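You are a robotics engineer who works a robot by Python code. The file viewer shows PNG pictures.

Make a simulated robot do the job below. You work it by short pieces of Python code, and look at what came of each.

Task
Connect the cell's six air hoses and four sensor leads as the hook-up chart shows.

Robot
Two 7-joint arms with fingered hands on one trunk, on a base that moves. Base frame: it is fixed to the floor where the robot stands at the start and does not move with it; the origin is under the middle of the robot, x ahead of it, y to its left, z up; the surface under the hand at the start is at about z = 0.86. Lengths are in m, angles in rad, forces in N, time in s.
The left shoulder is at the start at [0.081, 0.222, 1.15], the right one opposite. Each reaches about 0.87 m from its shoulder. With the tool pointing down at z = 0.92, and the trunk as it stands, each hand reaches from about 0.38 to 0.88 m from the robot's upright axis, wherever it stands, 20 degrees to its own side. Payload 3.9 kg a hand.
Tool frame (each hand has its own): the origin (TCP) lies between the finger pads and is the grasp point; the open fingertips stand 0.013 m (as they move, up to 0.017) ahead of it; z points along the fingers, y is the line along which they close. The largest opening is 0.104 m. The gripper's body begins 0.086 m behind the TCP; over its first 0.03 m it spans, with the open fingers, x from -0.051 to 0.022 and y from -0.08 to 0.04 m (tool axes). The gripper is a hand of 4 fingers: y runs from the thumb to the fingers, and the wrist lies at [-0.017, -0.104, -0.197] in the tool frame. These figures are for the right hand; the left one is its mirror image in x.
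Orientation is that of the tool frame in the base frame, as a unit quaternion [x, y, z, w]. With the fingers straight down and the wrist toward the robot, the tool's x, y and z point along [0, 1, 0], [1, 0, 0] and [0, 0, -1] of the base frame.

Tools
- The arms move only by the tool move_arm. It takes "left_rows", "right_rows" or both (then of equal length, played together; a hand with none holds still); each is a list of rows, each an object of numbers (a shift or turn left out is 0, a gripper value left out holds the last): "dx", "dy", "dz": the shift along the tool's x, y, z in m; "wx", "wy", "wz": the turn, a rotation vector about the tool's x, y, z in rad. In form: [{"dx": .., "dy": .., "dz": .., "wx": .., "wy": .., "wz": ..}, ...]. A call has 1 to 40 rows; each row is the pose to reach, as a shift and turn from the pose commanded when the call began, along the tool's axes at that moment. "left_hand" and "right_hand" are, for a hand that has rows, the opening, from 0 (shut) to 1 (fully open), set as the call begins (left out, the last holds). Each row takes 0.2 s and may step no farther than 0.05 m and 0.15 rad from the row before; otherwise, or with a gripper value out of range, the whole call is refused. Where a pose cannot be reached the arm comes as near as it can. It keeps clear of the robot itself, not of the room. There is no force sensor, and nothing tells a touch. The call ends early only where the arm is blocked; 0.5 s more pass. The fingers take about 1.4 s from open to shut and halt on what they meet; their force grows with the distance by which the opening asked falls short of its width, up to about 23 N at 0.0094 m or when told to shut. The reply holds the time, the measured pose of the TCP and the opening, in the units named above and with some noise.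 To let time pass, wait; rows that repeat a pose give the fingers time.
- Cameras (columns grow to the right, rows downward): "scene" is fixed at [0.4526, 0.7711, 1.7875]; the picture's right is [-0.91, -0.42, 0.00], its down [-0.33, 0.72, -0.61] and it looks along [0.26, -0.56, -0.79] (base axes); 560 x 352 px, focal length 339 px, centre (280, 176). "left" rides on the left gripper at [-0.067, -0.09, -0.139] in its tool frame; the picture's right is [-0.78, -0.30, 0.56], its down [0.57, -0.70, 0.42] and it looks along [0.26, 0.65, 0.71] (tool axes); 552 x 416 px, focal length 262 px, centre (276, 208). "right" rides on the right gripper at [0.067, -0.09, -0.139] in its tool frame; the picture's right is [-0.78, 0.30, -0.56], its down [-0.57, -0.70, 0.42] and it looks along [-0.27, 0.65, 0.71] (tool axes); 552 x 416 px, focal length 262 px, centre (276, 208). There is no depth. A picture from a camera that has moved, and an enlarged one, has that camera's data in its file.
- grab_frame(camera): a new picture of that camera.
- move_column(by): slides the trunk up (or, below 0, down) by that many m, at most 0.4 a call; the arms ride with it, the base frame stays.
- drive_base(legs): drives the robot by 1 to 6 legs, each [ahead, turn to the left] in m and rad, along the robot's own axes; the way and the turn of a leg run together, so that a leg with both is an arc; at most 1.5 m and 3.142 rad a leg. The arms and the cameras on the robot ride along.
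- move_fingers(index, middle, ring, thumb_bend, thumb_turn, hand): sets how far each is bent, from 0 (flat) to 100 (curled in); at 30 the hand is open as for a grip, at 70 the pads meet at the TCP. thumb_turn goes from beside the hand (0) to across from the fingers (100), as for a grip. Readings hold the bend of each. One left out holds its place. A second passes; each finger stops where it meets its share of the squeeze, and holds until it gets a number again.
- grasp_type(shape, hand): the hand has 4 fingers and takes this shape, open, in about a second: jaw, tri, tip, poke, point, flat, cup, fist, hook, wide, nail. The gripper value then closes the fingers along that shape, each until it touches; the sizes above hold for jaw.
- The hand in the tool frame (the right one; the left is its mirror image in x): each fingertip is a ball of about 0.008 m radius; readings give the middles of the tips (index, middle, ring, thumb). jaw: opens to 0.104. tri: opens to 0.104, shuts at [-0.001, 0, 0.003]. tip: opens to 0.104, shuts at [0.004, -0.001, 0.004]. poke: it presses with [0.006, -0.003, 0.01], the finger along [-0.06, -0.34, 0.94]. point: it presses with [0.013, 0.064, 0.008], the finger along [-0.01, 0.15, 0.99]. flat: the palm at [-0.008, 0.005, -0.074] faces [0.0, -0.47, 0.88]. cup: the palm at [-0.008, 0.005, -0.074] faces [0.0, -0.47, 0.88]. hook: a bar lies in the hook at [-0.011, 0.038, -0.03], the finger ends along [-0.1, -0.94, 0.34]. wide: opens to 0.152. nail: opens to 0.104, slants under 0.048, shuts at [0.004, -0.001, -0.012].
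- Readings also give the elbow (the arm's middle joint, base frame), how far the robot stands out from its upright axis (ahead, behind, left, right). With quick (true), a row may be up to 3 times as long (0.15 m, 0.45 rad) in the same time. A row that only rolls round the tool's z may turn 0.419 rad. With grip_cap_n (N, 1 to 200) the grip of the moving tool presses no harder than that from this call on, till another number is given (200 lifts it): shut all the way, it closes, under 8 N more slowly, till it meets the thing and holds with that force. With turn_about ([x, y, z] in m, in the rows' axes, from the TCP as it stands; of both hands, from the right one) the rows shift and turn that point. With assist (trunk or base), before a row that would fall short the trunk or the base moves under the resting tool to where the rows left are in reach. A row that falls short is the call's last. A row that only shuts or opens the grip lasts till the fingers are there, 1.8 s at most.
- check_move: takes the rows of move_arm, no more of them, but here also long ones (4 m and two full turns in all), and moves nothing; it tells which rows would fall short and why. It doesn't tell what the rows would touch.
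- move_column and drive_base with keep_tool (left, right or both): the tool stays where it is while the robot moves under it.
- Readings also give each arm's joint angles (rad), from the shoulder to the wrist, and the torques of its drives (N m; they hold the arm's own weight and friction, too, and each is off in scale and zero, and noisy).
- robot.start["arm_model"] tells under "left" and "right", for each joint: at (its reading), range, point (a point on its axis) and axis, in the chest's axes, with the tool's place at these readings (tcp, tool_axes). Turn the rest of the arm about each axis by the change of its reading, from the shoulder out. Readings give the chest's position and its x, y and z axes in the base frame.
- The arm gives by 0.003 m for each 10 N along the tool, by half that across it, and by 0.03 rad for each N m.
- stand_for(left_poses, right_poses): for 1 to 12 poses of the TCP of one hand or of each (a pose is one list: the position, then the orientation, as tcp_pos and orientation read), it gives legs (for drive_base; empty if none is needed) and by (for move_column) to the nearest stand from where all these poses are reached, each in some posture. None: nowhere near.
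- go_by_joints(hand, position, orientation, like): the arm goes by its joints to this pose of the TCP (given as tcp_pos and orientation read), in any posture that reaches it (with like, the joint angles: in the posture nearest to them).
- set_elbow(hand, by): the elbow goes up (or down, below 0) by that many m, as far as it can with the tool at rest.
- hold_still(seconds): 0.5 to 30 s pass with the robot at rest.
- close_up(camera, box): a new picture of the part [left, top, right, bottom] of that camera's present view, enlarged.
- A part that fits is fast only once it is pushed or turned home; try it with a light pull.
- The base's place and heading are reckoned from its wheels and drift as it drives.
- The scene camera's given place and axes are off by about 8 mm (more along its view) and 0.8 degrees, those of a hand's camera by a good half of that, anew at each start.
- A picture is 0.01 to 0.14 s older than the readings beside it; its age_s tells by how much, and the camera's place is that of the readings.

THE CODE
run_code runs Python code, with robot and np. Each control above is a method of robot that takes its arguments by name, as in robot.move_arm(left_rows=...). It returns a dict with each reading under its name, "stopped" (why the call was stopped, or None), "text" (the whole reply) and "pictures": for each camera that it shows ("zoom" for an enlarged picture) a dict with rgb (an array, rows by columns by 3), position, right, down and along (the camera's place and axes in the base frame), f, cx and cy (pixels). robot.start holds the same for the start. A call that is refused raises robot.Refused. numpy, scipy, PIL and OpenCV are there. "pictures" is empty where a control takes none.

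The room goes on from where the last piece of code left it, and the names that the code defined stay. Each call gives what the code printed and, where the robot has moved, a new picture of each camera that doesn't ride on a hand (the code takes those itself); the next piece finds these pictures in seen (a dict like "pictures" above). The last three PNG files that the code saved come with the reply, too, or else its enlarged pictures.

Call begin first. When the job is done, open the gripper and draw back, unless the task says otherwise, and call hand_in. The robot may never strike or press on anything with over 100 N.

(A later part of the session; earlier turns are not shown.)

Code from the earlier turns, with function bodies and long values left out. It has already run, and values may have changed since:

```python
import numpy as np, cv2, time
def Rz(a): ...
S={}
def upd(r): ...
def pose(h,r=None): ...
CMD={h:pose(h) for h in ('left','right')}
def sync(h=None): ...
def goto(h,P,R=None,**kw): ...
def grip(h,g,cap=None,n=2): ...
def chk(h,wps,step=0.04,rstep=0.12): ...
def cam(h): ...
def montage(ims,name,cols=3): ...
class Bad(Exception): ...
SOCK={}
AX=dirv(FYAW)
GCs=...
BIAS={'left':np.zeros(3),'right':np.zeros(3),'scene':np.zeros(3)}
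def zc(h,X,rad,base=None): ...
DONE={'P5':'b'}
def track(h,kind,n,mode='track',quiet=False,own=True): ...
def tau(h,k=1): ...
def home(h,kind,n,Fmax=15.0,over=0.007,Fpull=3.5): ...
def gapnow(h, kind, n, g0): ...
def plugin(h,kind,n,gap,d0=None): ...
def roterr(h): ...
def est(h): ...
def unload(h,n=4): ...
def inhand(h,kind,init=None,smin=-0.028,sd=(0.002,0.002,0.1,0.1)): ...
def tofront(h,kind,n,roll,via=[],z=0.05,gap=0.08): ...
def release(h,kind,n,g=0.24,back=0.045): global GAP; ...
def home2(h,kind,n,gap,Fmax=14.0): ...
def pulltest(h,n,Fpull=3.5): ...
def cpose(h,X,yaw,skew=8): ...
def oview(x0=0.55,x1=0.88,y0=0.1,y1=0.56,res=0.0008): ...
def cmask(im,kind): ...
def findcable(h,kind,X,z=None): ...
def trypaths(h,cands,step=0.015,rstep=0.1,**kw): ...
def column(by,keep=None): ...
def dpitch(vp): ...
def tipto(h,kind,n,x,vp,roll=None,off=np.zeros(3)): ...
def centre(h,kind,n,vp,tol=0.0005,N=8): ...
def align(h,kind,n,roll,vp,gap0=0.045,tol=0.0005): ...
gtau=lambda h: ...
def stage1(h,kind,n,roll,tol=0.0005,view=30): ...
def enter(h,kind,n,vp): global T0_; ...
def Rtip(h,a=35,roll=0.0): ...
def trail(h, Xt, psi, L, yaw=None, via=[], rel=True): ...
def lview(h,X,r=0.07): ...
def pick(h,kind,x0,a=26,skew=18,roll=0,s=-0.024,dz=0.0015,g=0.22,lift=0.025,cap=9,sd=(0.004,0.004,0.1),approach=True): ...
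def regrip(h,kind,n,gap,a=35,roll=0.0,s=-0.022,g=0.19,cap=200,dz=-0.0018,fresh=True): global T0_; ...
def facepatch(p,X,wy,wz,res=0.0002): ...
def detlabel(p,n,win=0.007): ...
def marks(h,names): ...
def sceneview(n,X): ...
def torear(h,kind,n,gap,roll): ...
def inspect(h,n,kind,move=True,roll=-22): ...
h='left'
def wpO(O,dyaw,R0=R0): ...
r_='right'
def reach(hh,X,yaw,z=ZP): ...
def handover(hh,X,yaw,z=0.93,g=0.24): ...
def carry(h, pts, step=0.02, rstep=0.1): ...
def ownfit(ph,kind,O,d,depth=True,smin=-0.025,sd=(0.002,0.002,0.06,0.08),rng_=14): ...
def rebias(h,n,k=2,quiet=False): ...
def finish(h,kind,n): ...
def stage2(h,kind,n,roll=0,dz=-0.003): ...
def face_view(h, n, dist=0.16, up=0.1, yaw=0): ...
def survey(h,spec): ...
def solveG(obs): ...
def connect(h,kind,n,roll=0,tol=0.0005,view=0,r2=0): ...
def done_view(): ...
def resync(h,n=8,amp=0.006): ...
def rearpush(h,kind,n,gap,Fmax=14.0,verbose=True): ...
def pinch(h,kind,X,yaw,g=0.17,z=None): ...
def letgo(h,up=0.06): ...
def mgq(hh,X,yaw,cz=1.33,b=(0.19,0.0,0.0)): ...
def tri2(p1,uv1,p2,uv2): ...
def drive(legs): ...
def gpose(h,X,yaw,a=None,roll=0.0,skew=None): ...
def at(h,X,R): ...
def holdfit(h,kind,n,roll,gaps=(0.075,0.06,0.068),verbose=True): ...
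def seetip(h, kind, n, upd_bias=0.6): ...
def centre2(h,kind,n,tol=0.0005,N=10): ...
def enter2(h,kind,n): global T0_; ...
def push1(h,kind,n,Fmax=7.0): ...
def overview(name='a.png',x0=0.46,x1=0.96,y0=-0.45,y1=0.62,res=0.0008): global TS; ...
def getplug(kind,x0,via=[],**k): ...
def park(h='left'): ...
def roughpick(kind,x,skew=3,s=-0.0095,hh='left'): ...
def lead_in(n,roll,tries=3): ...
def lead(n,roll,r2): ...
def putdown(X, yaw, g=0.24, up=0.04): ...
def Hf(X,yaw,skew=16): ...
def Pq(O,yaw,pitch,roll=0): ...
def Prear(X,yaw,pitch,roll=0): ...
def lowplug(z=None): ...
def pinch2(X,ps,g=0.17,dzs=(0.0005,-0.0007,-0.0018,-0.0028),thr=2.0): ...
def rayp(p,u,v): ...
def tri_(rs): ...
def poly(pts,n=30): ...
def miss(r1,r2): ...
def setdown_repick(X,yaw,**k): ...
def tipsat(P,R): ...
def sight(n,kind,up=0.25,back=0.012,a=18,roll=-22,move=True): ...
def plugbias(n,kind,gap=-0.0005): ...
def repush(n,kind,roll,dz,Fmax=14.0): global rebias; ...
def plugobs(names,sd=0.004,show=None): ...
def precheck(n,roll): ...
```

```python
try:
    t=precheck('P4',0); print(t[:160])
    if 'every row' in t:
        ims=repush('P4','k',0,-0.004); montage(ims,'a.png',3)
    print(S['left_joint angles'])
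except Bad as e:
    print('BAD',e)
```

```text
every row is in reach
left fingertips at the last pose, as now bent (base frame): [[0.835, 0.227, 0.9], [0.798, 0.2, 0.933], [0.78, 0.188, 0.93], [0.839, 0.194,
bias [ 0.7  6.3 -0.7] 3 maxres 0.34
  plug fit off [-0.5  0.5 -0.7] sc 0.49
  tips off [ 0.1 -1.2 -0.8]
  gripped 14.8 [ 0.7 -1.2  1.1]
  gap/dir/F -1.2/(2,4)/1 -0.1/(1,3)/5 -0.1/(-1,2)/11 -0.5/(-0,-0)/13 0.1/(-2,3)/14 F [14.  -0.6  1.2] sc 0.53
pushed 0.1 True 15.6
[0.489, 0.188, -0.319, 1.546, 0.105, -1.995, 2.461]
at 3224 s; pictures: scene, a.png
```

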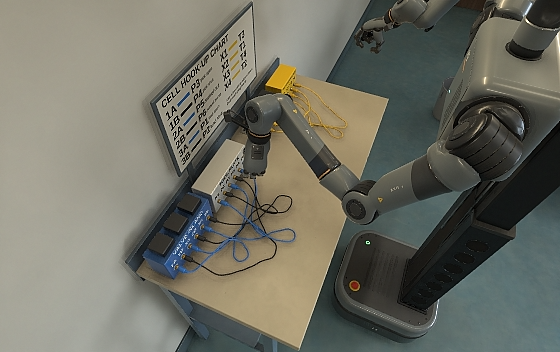

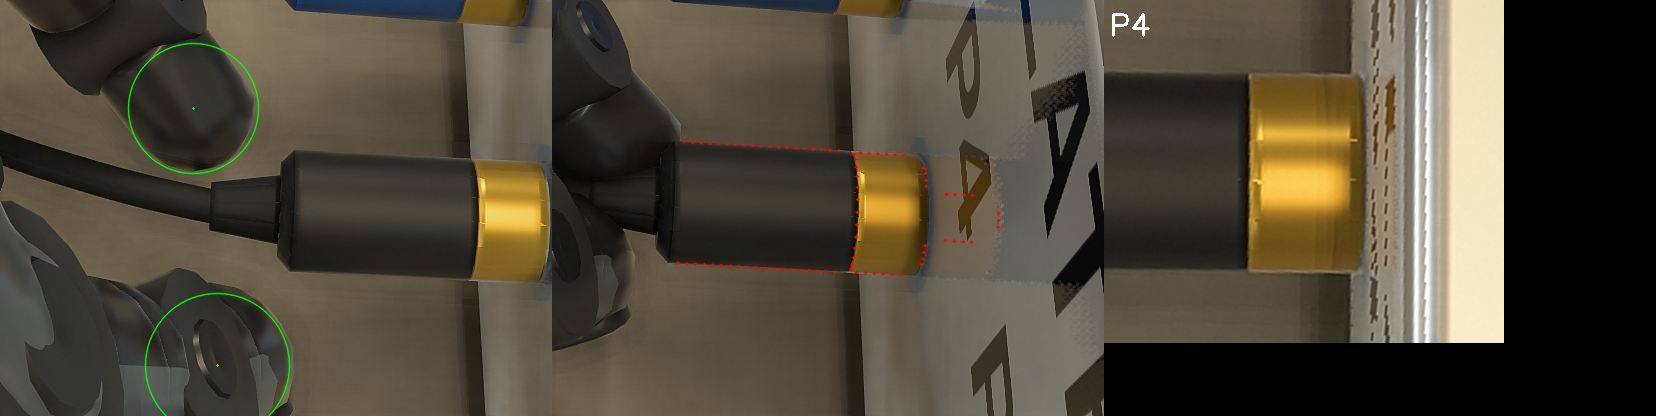

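```python
try:
    t=precheck('P5',0); print(t[:160])
    if 'every row' in t:
        ims=repush('P5','b',0,-0.003); montage(ims,'a.png',3)
    print(S['left_joint angles'])
except Bad as e:
    print('BAD',e)
```

```text
every row is in reach
left fingertips at the last pose, as now bent (base frame): [[0.837, 0.193, 0.899], [0.799, 0.166, 0.933], [0.782, 0.155, 0.93], [0.841, 0
bias [ 2.1  6.1 -0.2] 2 maxres 0.24
  plug fit off [-0.6  0.3 -1. ] sc 0.52
  tips off [-0.1 -0.1 -0.5]
  gripped 16.8 [ 1.9 -0.7 -0.5]
  gap/dir/F 0.9/(2,-0)/2 0.7/(2,2)/7 0.7/(1,3)/6 0.9/(-0,2)/9 1.2/(-0,1)/13 1.1/(-1,1)/14 F [13.8 -1.2  0.6] sc 0.52
pushed 1.1 True 15.5
[0.513, 0.133, -0.358, 1.518, 0.082, -2.002, 2.515]
at 3244 s; pictures: scene, a.png
```

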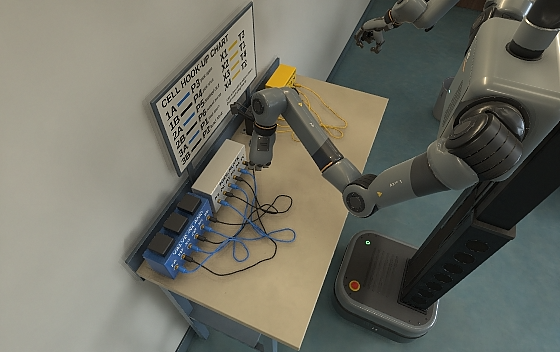

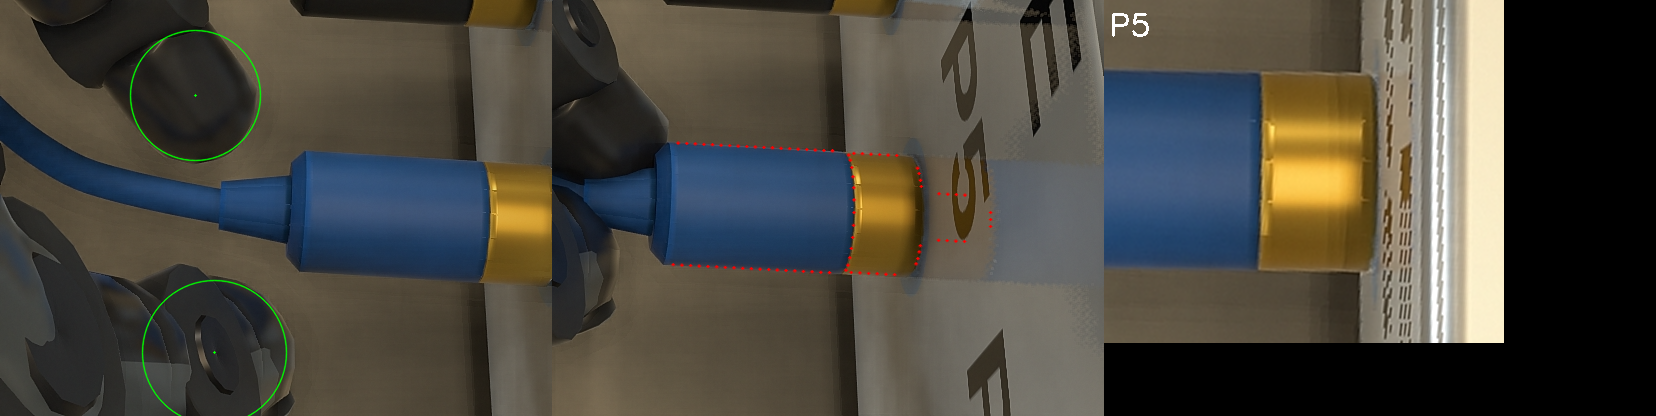

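```python
ims=[]
try:
    for n in ['P6','P5','P4','P3','P2','P1','3B','3A','2B','2A','1B','1A']:
        ims.append(sight(n,DONE[n],back=0.010))
except Bad as e:
    print('BAD',e)
if ims: montage(ims,'a.png',4)
```

```text
at 3255 s; pictures: scene, a.png
```

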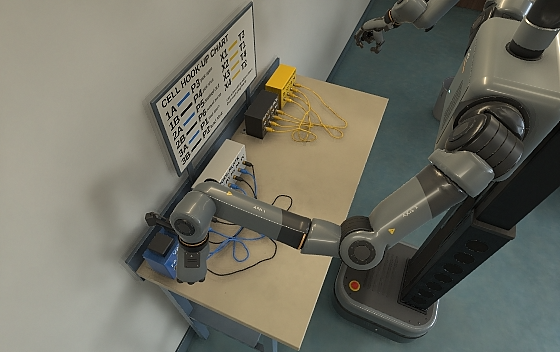

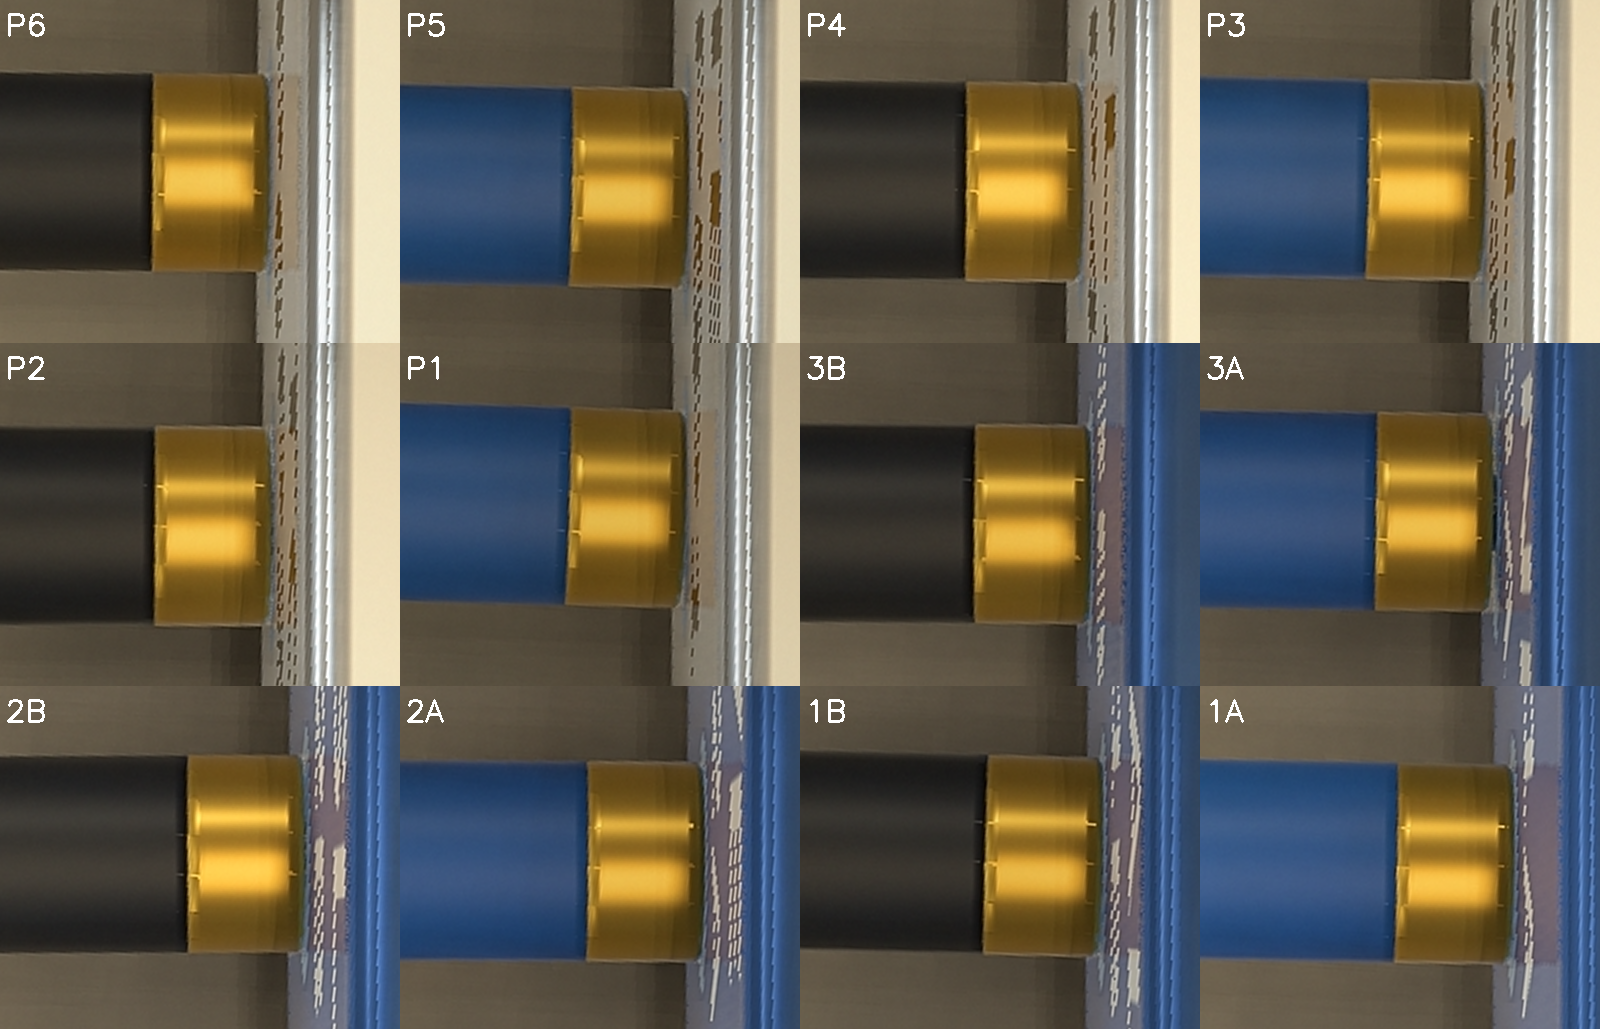

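```python
try:
    sight('3A','b')
    t=precheck('3A',0); print(t[:60])
    if 'every row' in t:
        ims=repush('3A','b',0,-0.004)
        ims+=[sight(n,DONE[n],back=0.010) for n in ['2B','3A','3B']]
        montage(ims,'a.png',3)
except Bad as e:
    print('BAD',e)
```

```text
every row is in reach
left fingertips at the last pose, as n
bias [ 0.5  6.2 -0.8] 2 maxres 0.23
  plug fit off [-0.5  0.4 -0.4] sc 0.50
  tips off [-0.6 -0.3  0.4]
  gripped 12.6 [ 2.2 -1.  -0.4]
  gap/dir/F 0.1/(2,3)/2 1.0/(2,1)/7 -0.8/(1,2)/10 0.9/(0,1)/12 1.0/(-0,2)/12 1.0/(-1,3)/13 0.2/(-0,1)/13 F [13.1 -2.9  1.6] sc 0.51
pushed 0.2 True 13.5
at 3280 s; pictures: scene, a.png
```

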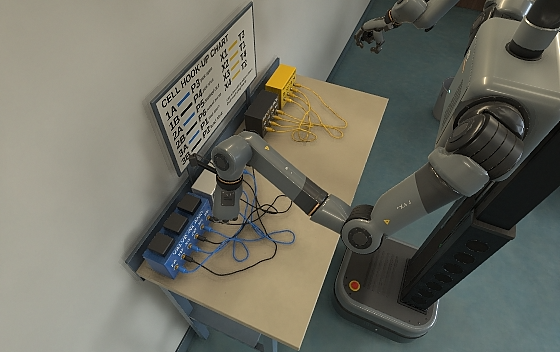

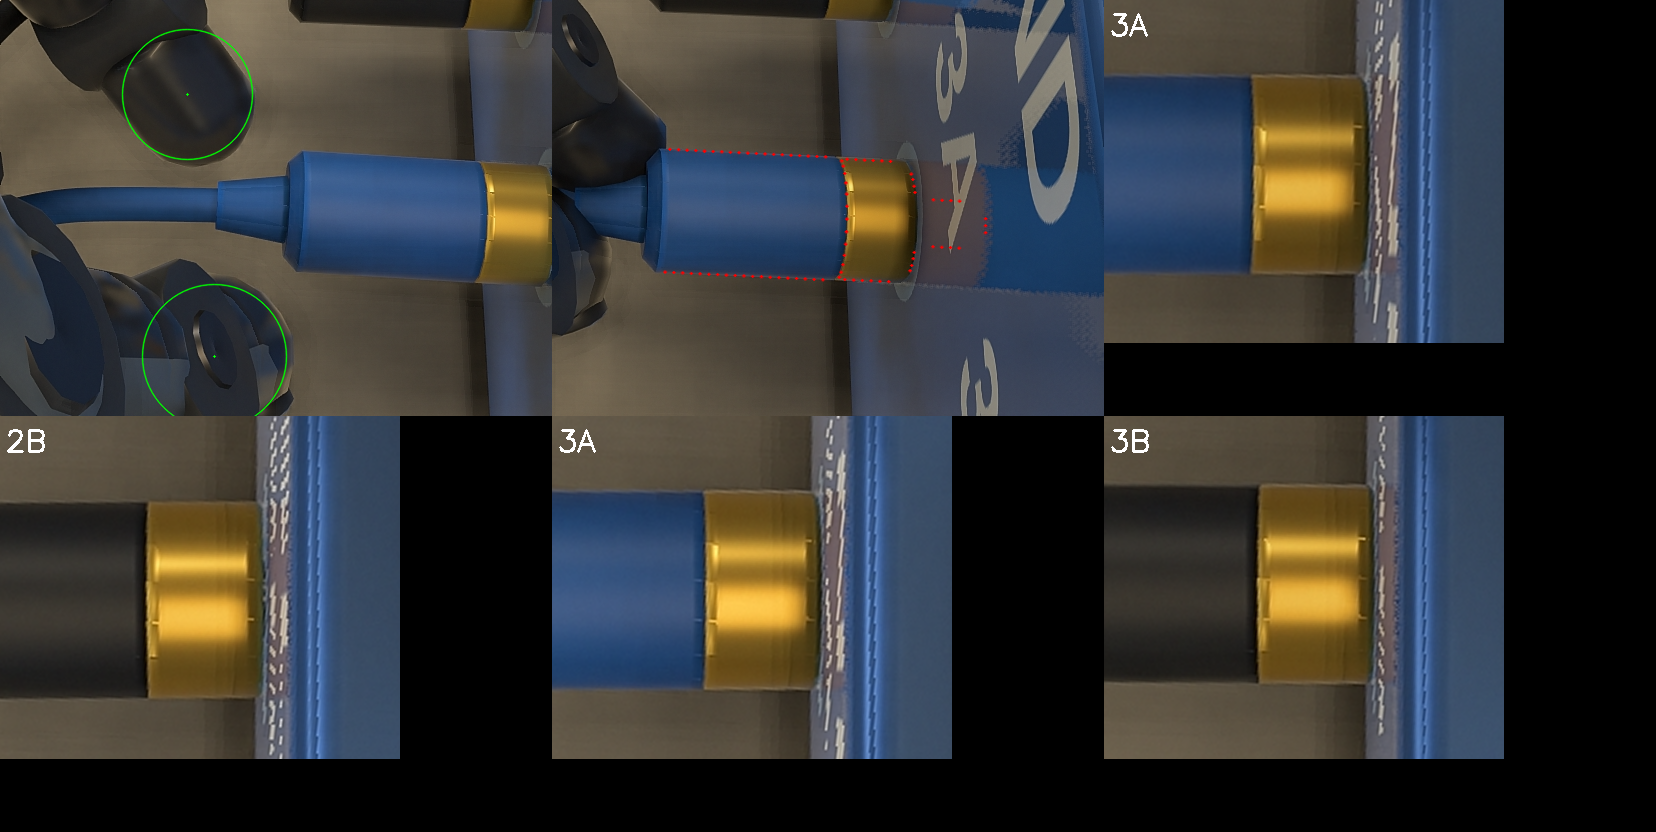

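```python
try:
    goto(h,CMD[h][0]+[-0.05,0.03,0.04],None)
    goto(h,np.array([0.64,0.48,1.06]),None)
except Bad as e:
    print('BAD',e)
pr=robot.grab_frame(camera='right')['pictures']['right']
ims=[pr['rgb']]
try:
    ims.append(zc(r_,[0.70,-0.14,0.868],0.09)['rgb'])
except Exception as e: print(e)
montage(ims,'a.png',2)
print(pose(r_)[0],pr['position'],pr['along'])
```

```text
[ 0.6205 -0.3973  1.0795] [ 0.5665 -0.2999  1.2205] [ 0.482  -0.5054 -0.7158]
at 3282 s; pictures: scene, a.png
```

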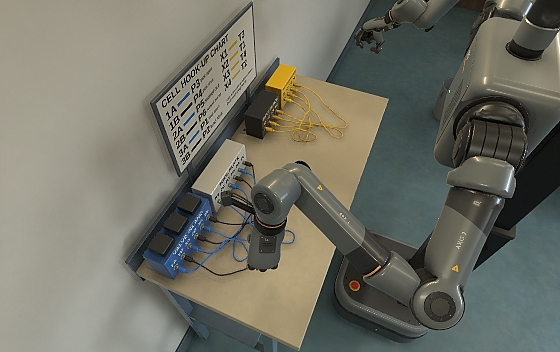

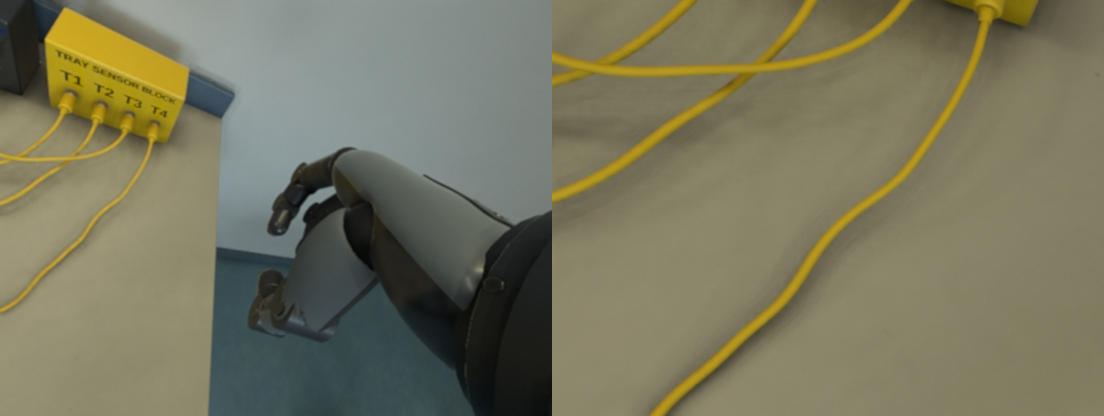

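```python
try:
    sync(r_)
    P,R=CMD[r_]
    goto(r_,np.array([0.63,-0.15,1.04]),Rz(0.2)@R,tol=0.02)
    pr=robot.grab_frame(camera='right')['pictures']['right']
    ims=[pr['rgb']]+[zc(r_,X,0.05)['rgb'] for X in ([0.745,-0.13,0.868],[0.68,-0.16,0.868])]
    montage(ims,'a.png',3)
except Bad as e:
    print('BAD',e)
```

```text
BAD unreach: right hand would fall short: row 2, 3, 4, 5, 6, 7 (row 2: joint 2, 4 at its end (1 is at the shoulder); short by 0.018 m and 0.017 rad; another posture of the arm reaches the last pose; with assist the robot looks for a place from which the rows are in reach)
right fingertips at the last pose, as no
at 3282 s; pictures: scene
```

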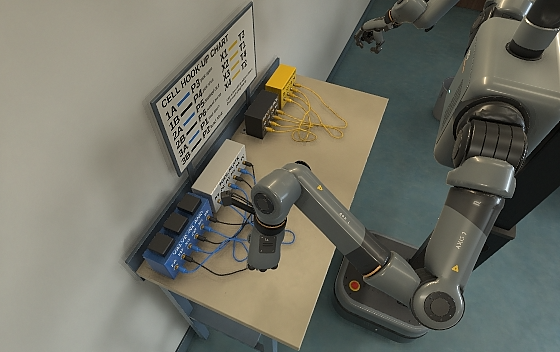

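```python
P,R=CMD[r_]
try:
    wp=trypaths(r_,[[(np.array([0.70,-0.33,1.08]),Rz(0.3)@R),(np.array([0.72,-0.20,1.07]),Rz(0.5)@R)],
                    [(np.array([0.70,-0.33,1.08]),Rz(0.3)@R),(np.array([0.72,-0.25,1.07]),Rz(0.7)@R)],
                    [(np.array([0.70,-0.33,1.08]),Rz(0.6)@R)]],step=0.03,tol=0.02)
    print(wp[-1][0])
    pr=robot.grab_frame(camera='right')['pictures']['right']
    ims=[pr['rgb']]+[zc(r_,X,0.05)['rgb'] for X in ([0.745,-0.13,0.868],[0.68,-0.16,0.868])]
    montage(ims,'a.png',3)
except Bad as e:
    print('BAD',e)
```

```text
[ 0.72 -0.2   1.07]
at 3285 s; pictures: scene, a.png
```

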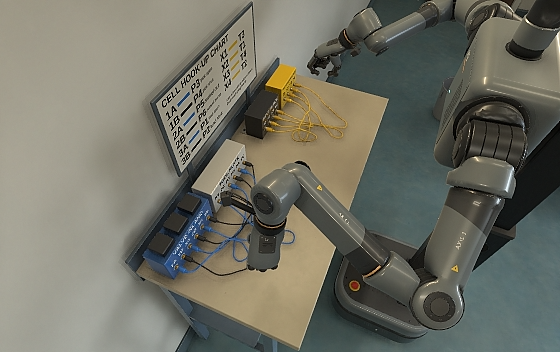

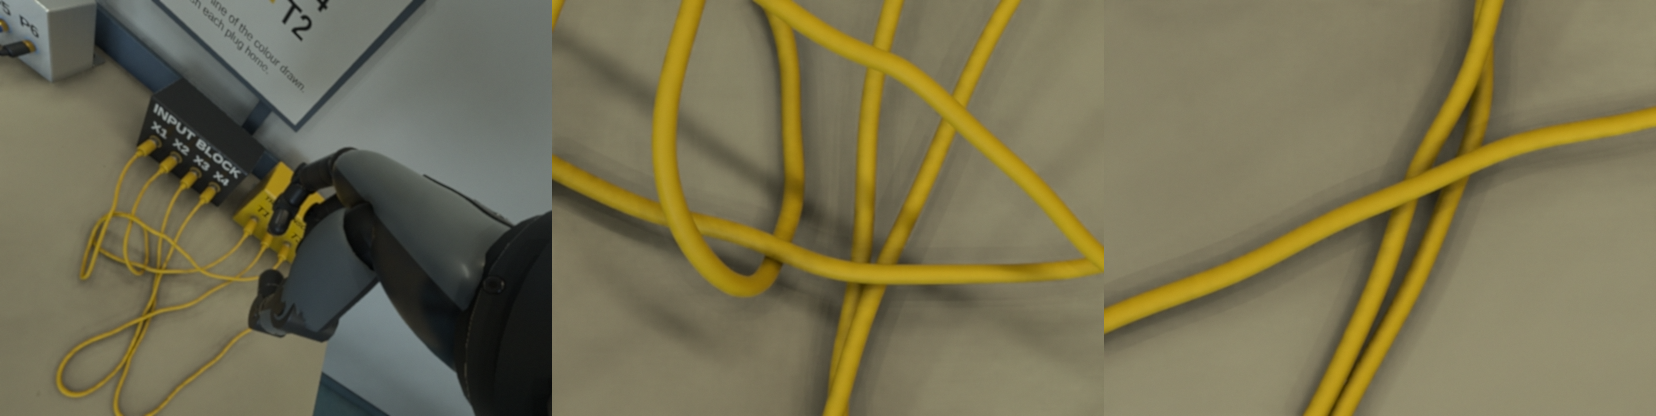

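```python
ims=[zc(r_,[0.64,-0.17,0.868],0.06)['rgb']]
try:
    goto(r_,np.array([0.70,-0.33,1.09]),Rz(0.3)@R,tol=0.02)
    goto(r_,np.array([0.62,-0.42,1.09]),R,tol=0.02)
    drive([[-0.25,0]])
    for k in (h,r_):
        upd(robot.grasp_type(shape='jaw',hand=k)); grip(k,1.0,cap=200,n=6)
    upd(robot.hold_still(seconds=3))
    print(S['left_gripper_width'],S['right_gripper_width'],S['left_tcp_pos'],S['right_tcp_pos'])
except Bad as e:
    print('BAD',e)
montage(ims,'b.png',1)
overview('a.png')
```

```text
None [-0.0418, -0.0011, 0.017] [0.508, 0.243, 0.537, 0.509]
0.1036 0.0968 [0.386, 0.4778, 1.0588] [0.3705, -0.4207, 1.0924]
at 3297 s; pictures: scene, b.png, a.png
```

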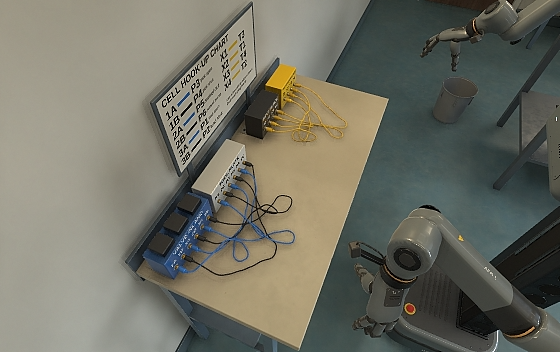

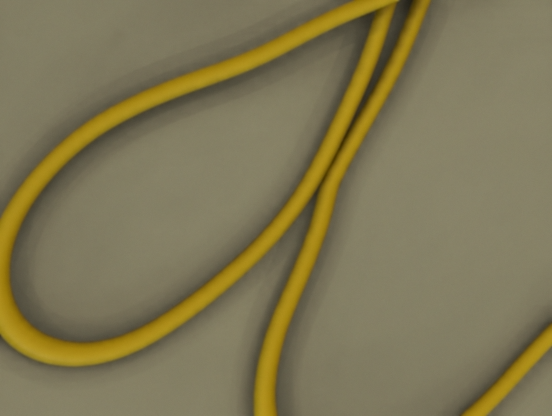

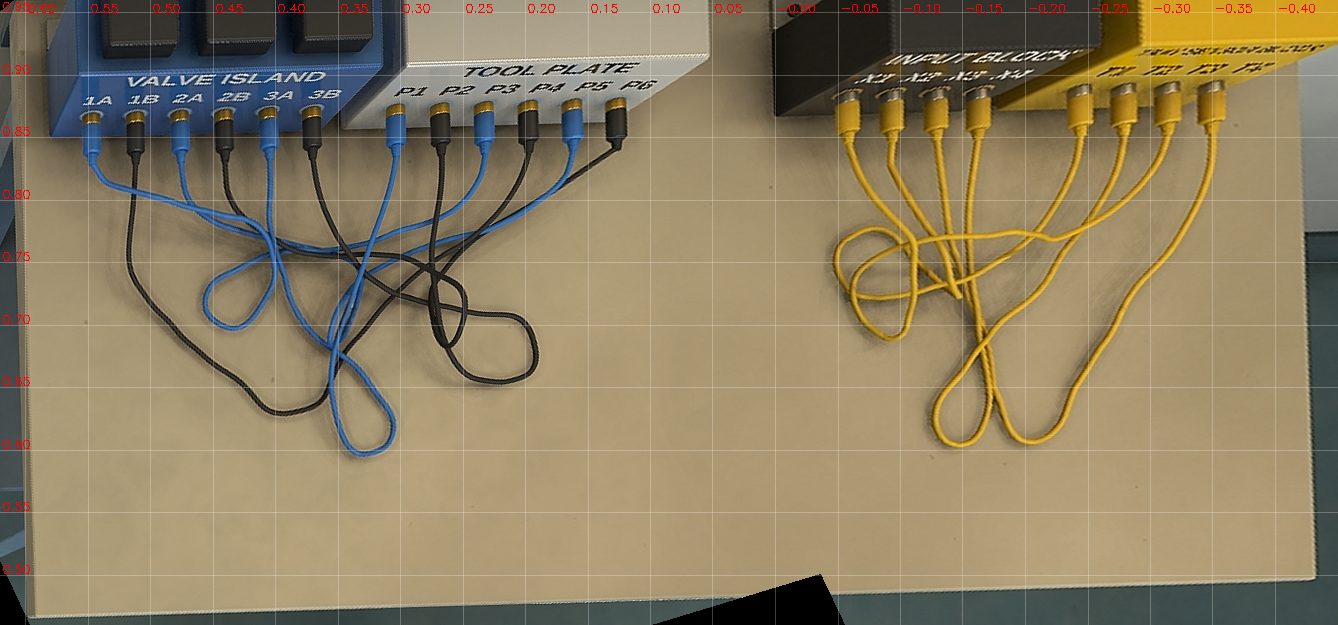

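Request:
hand_in()

```text
Handed in.
```

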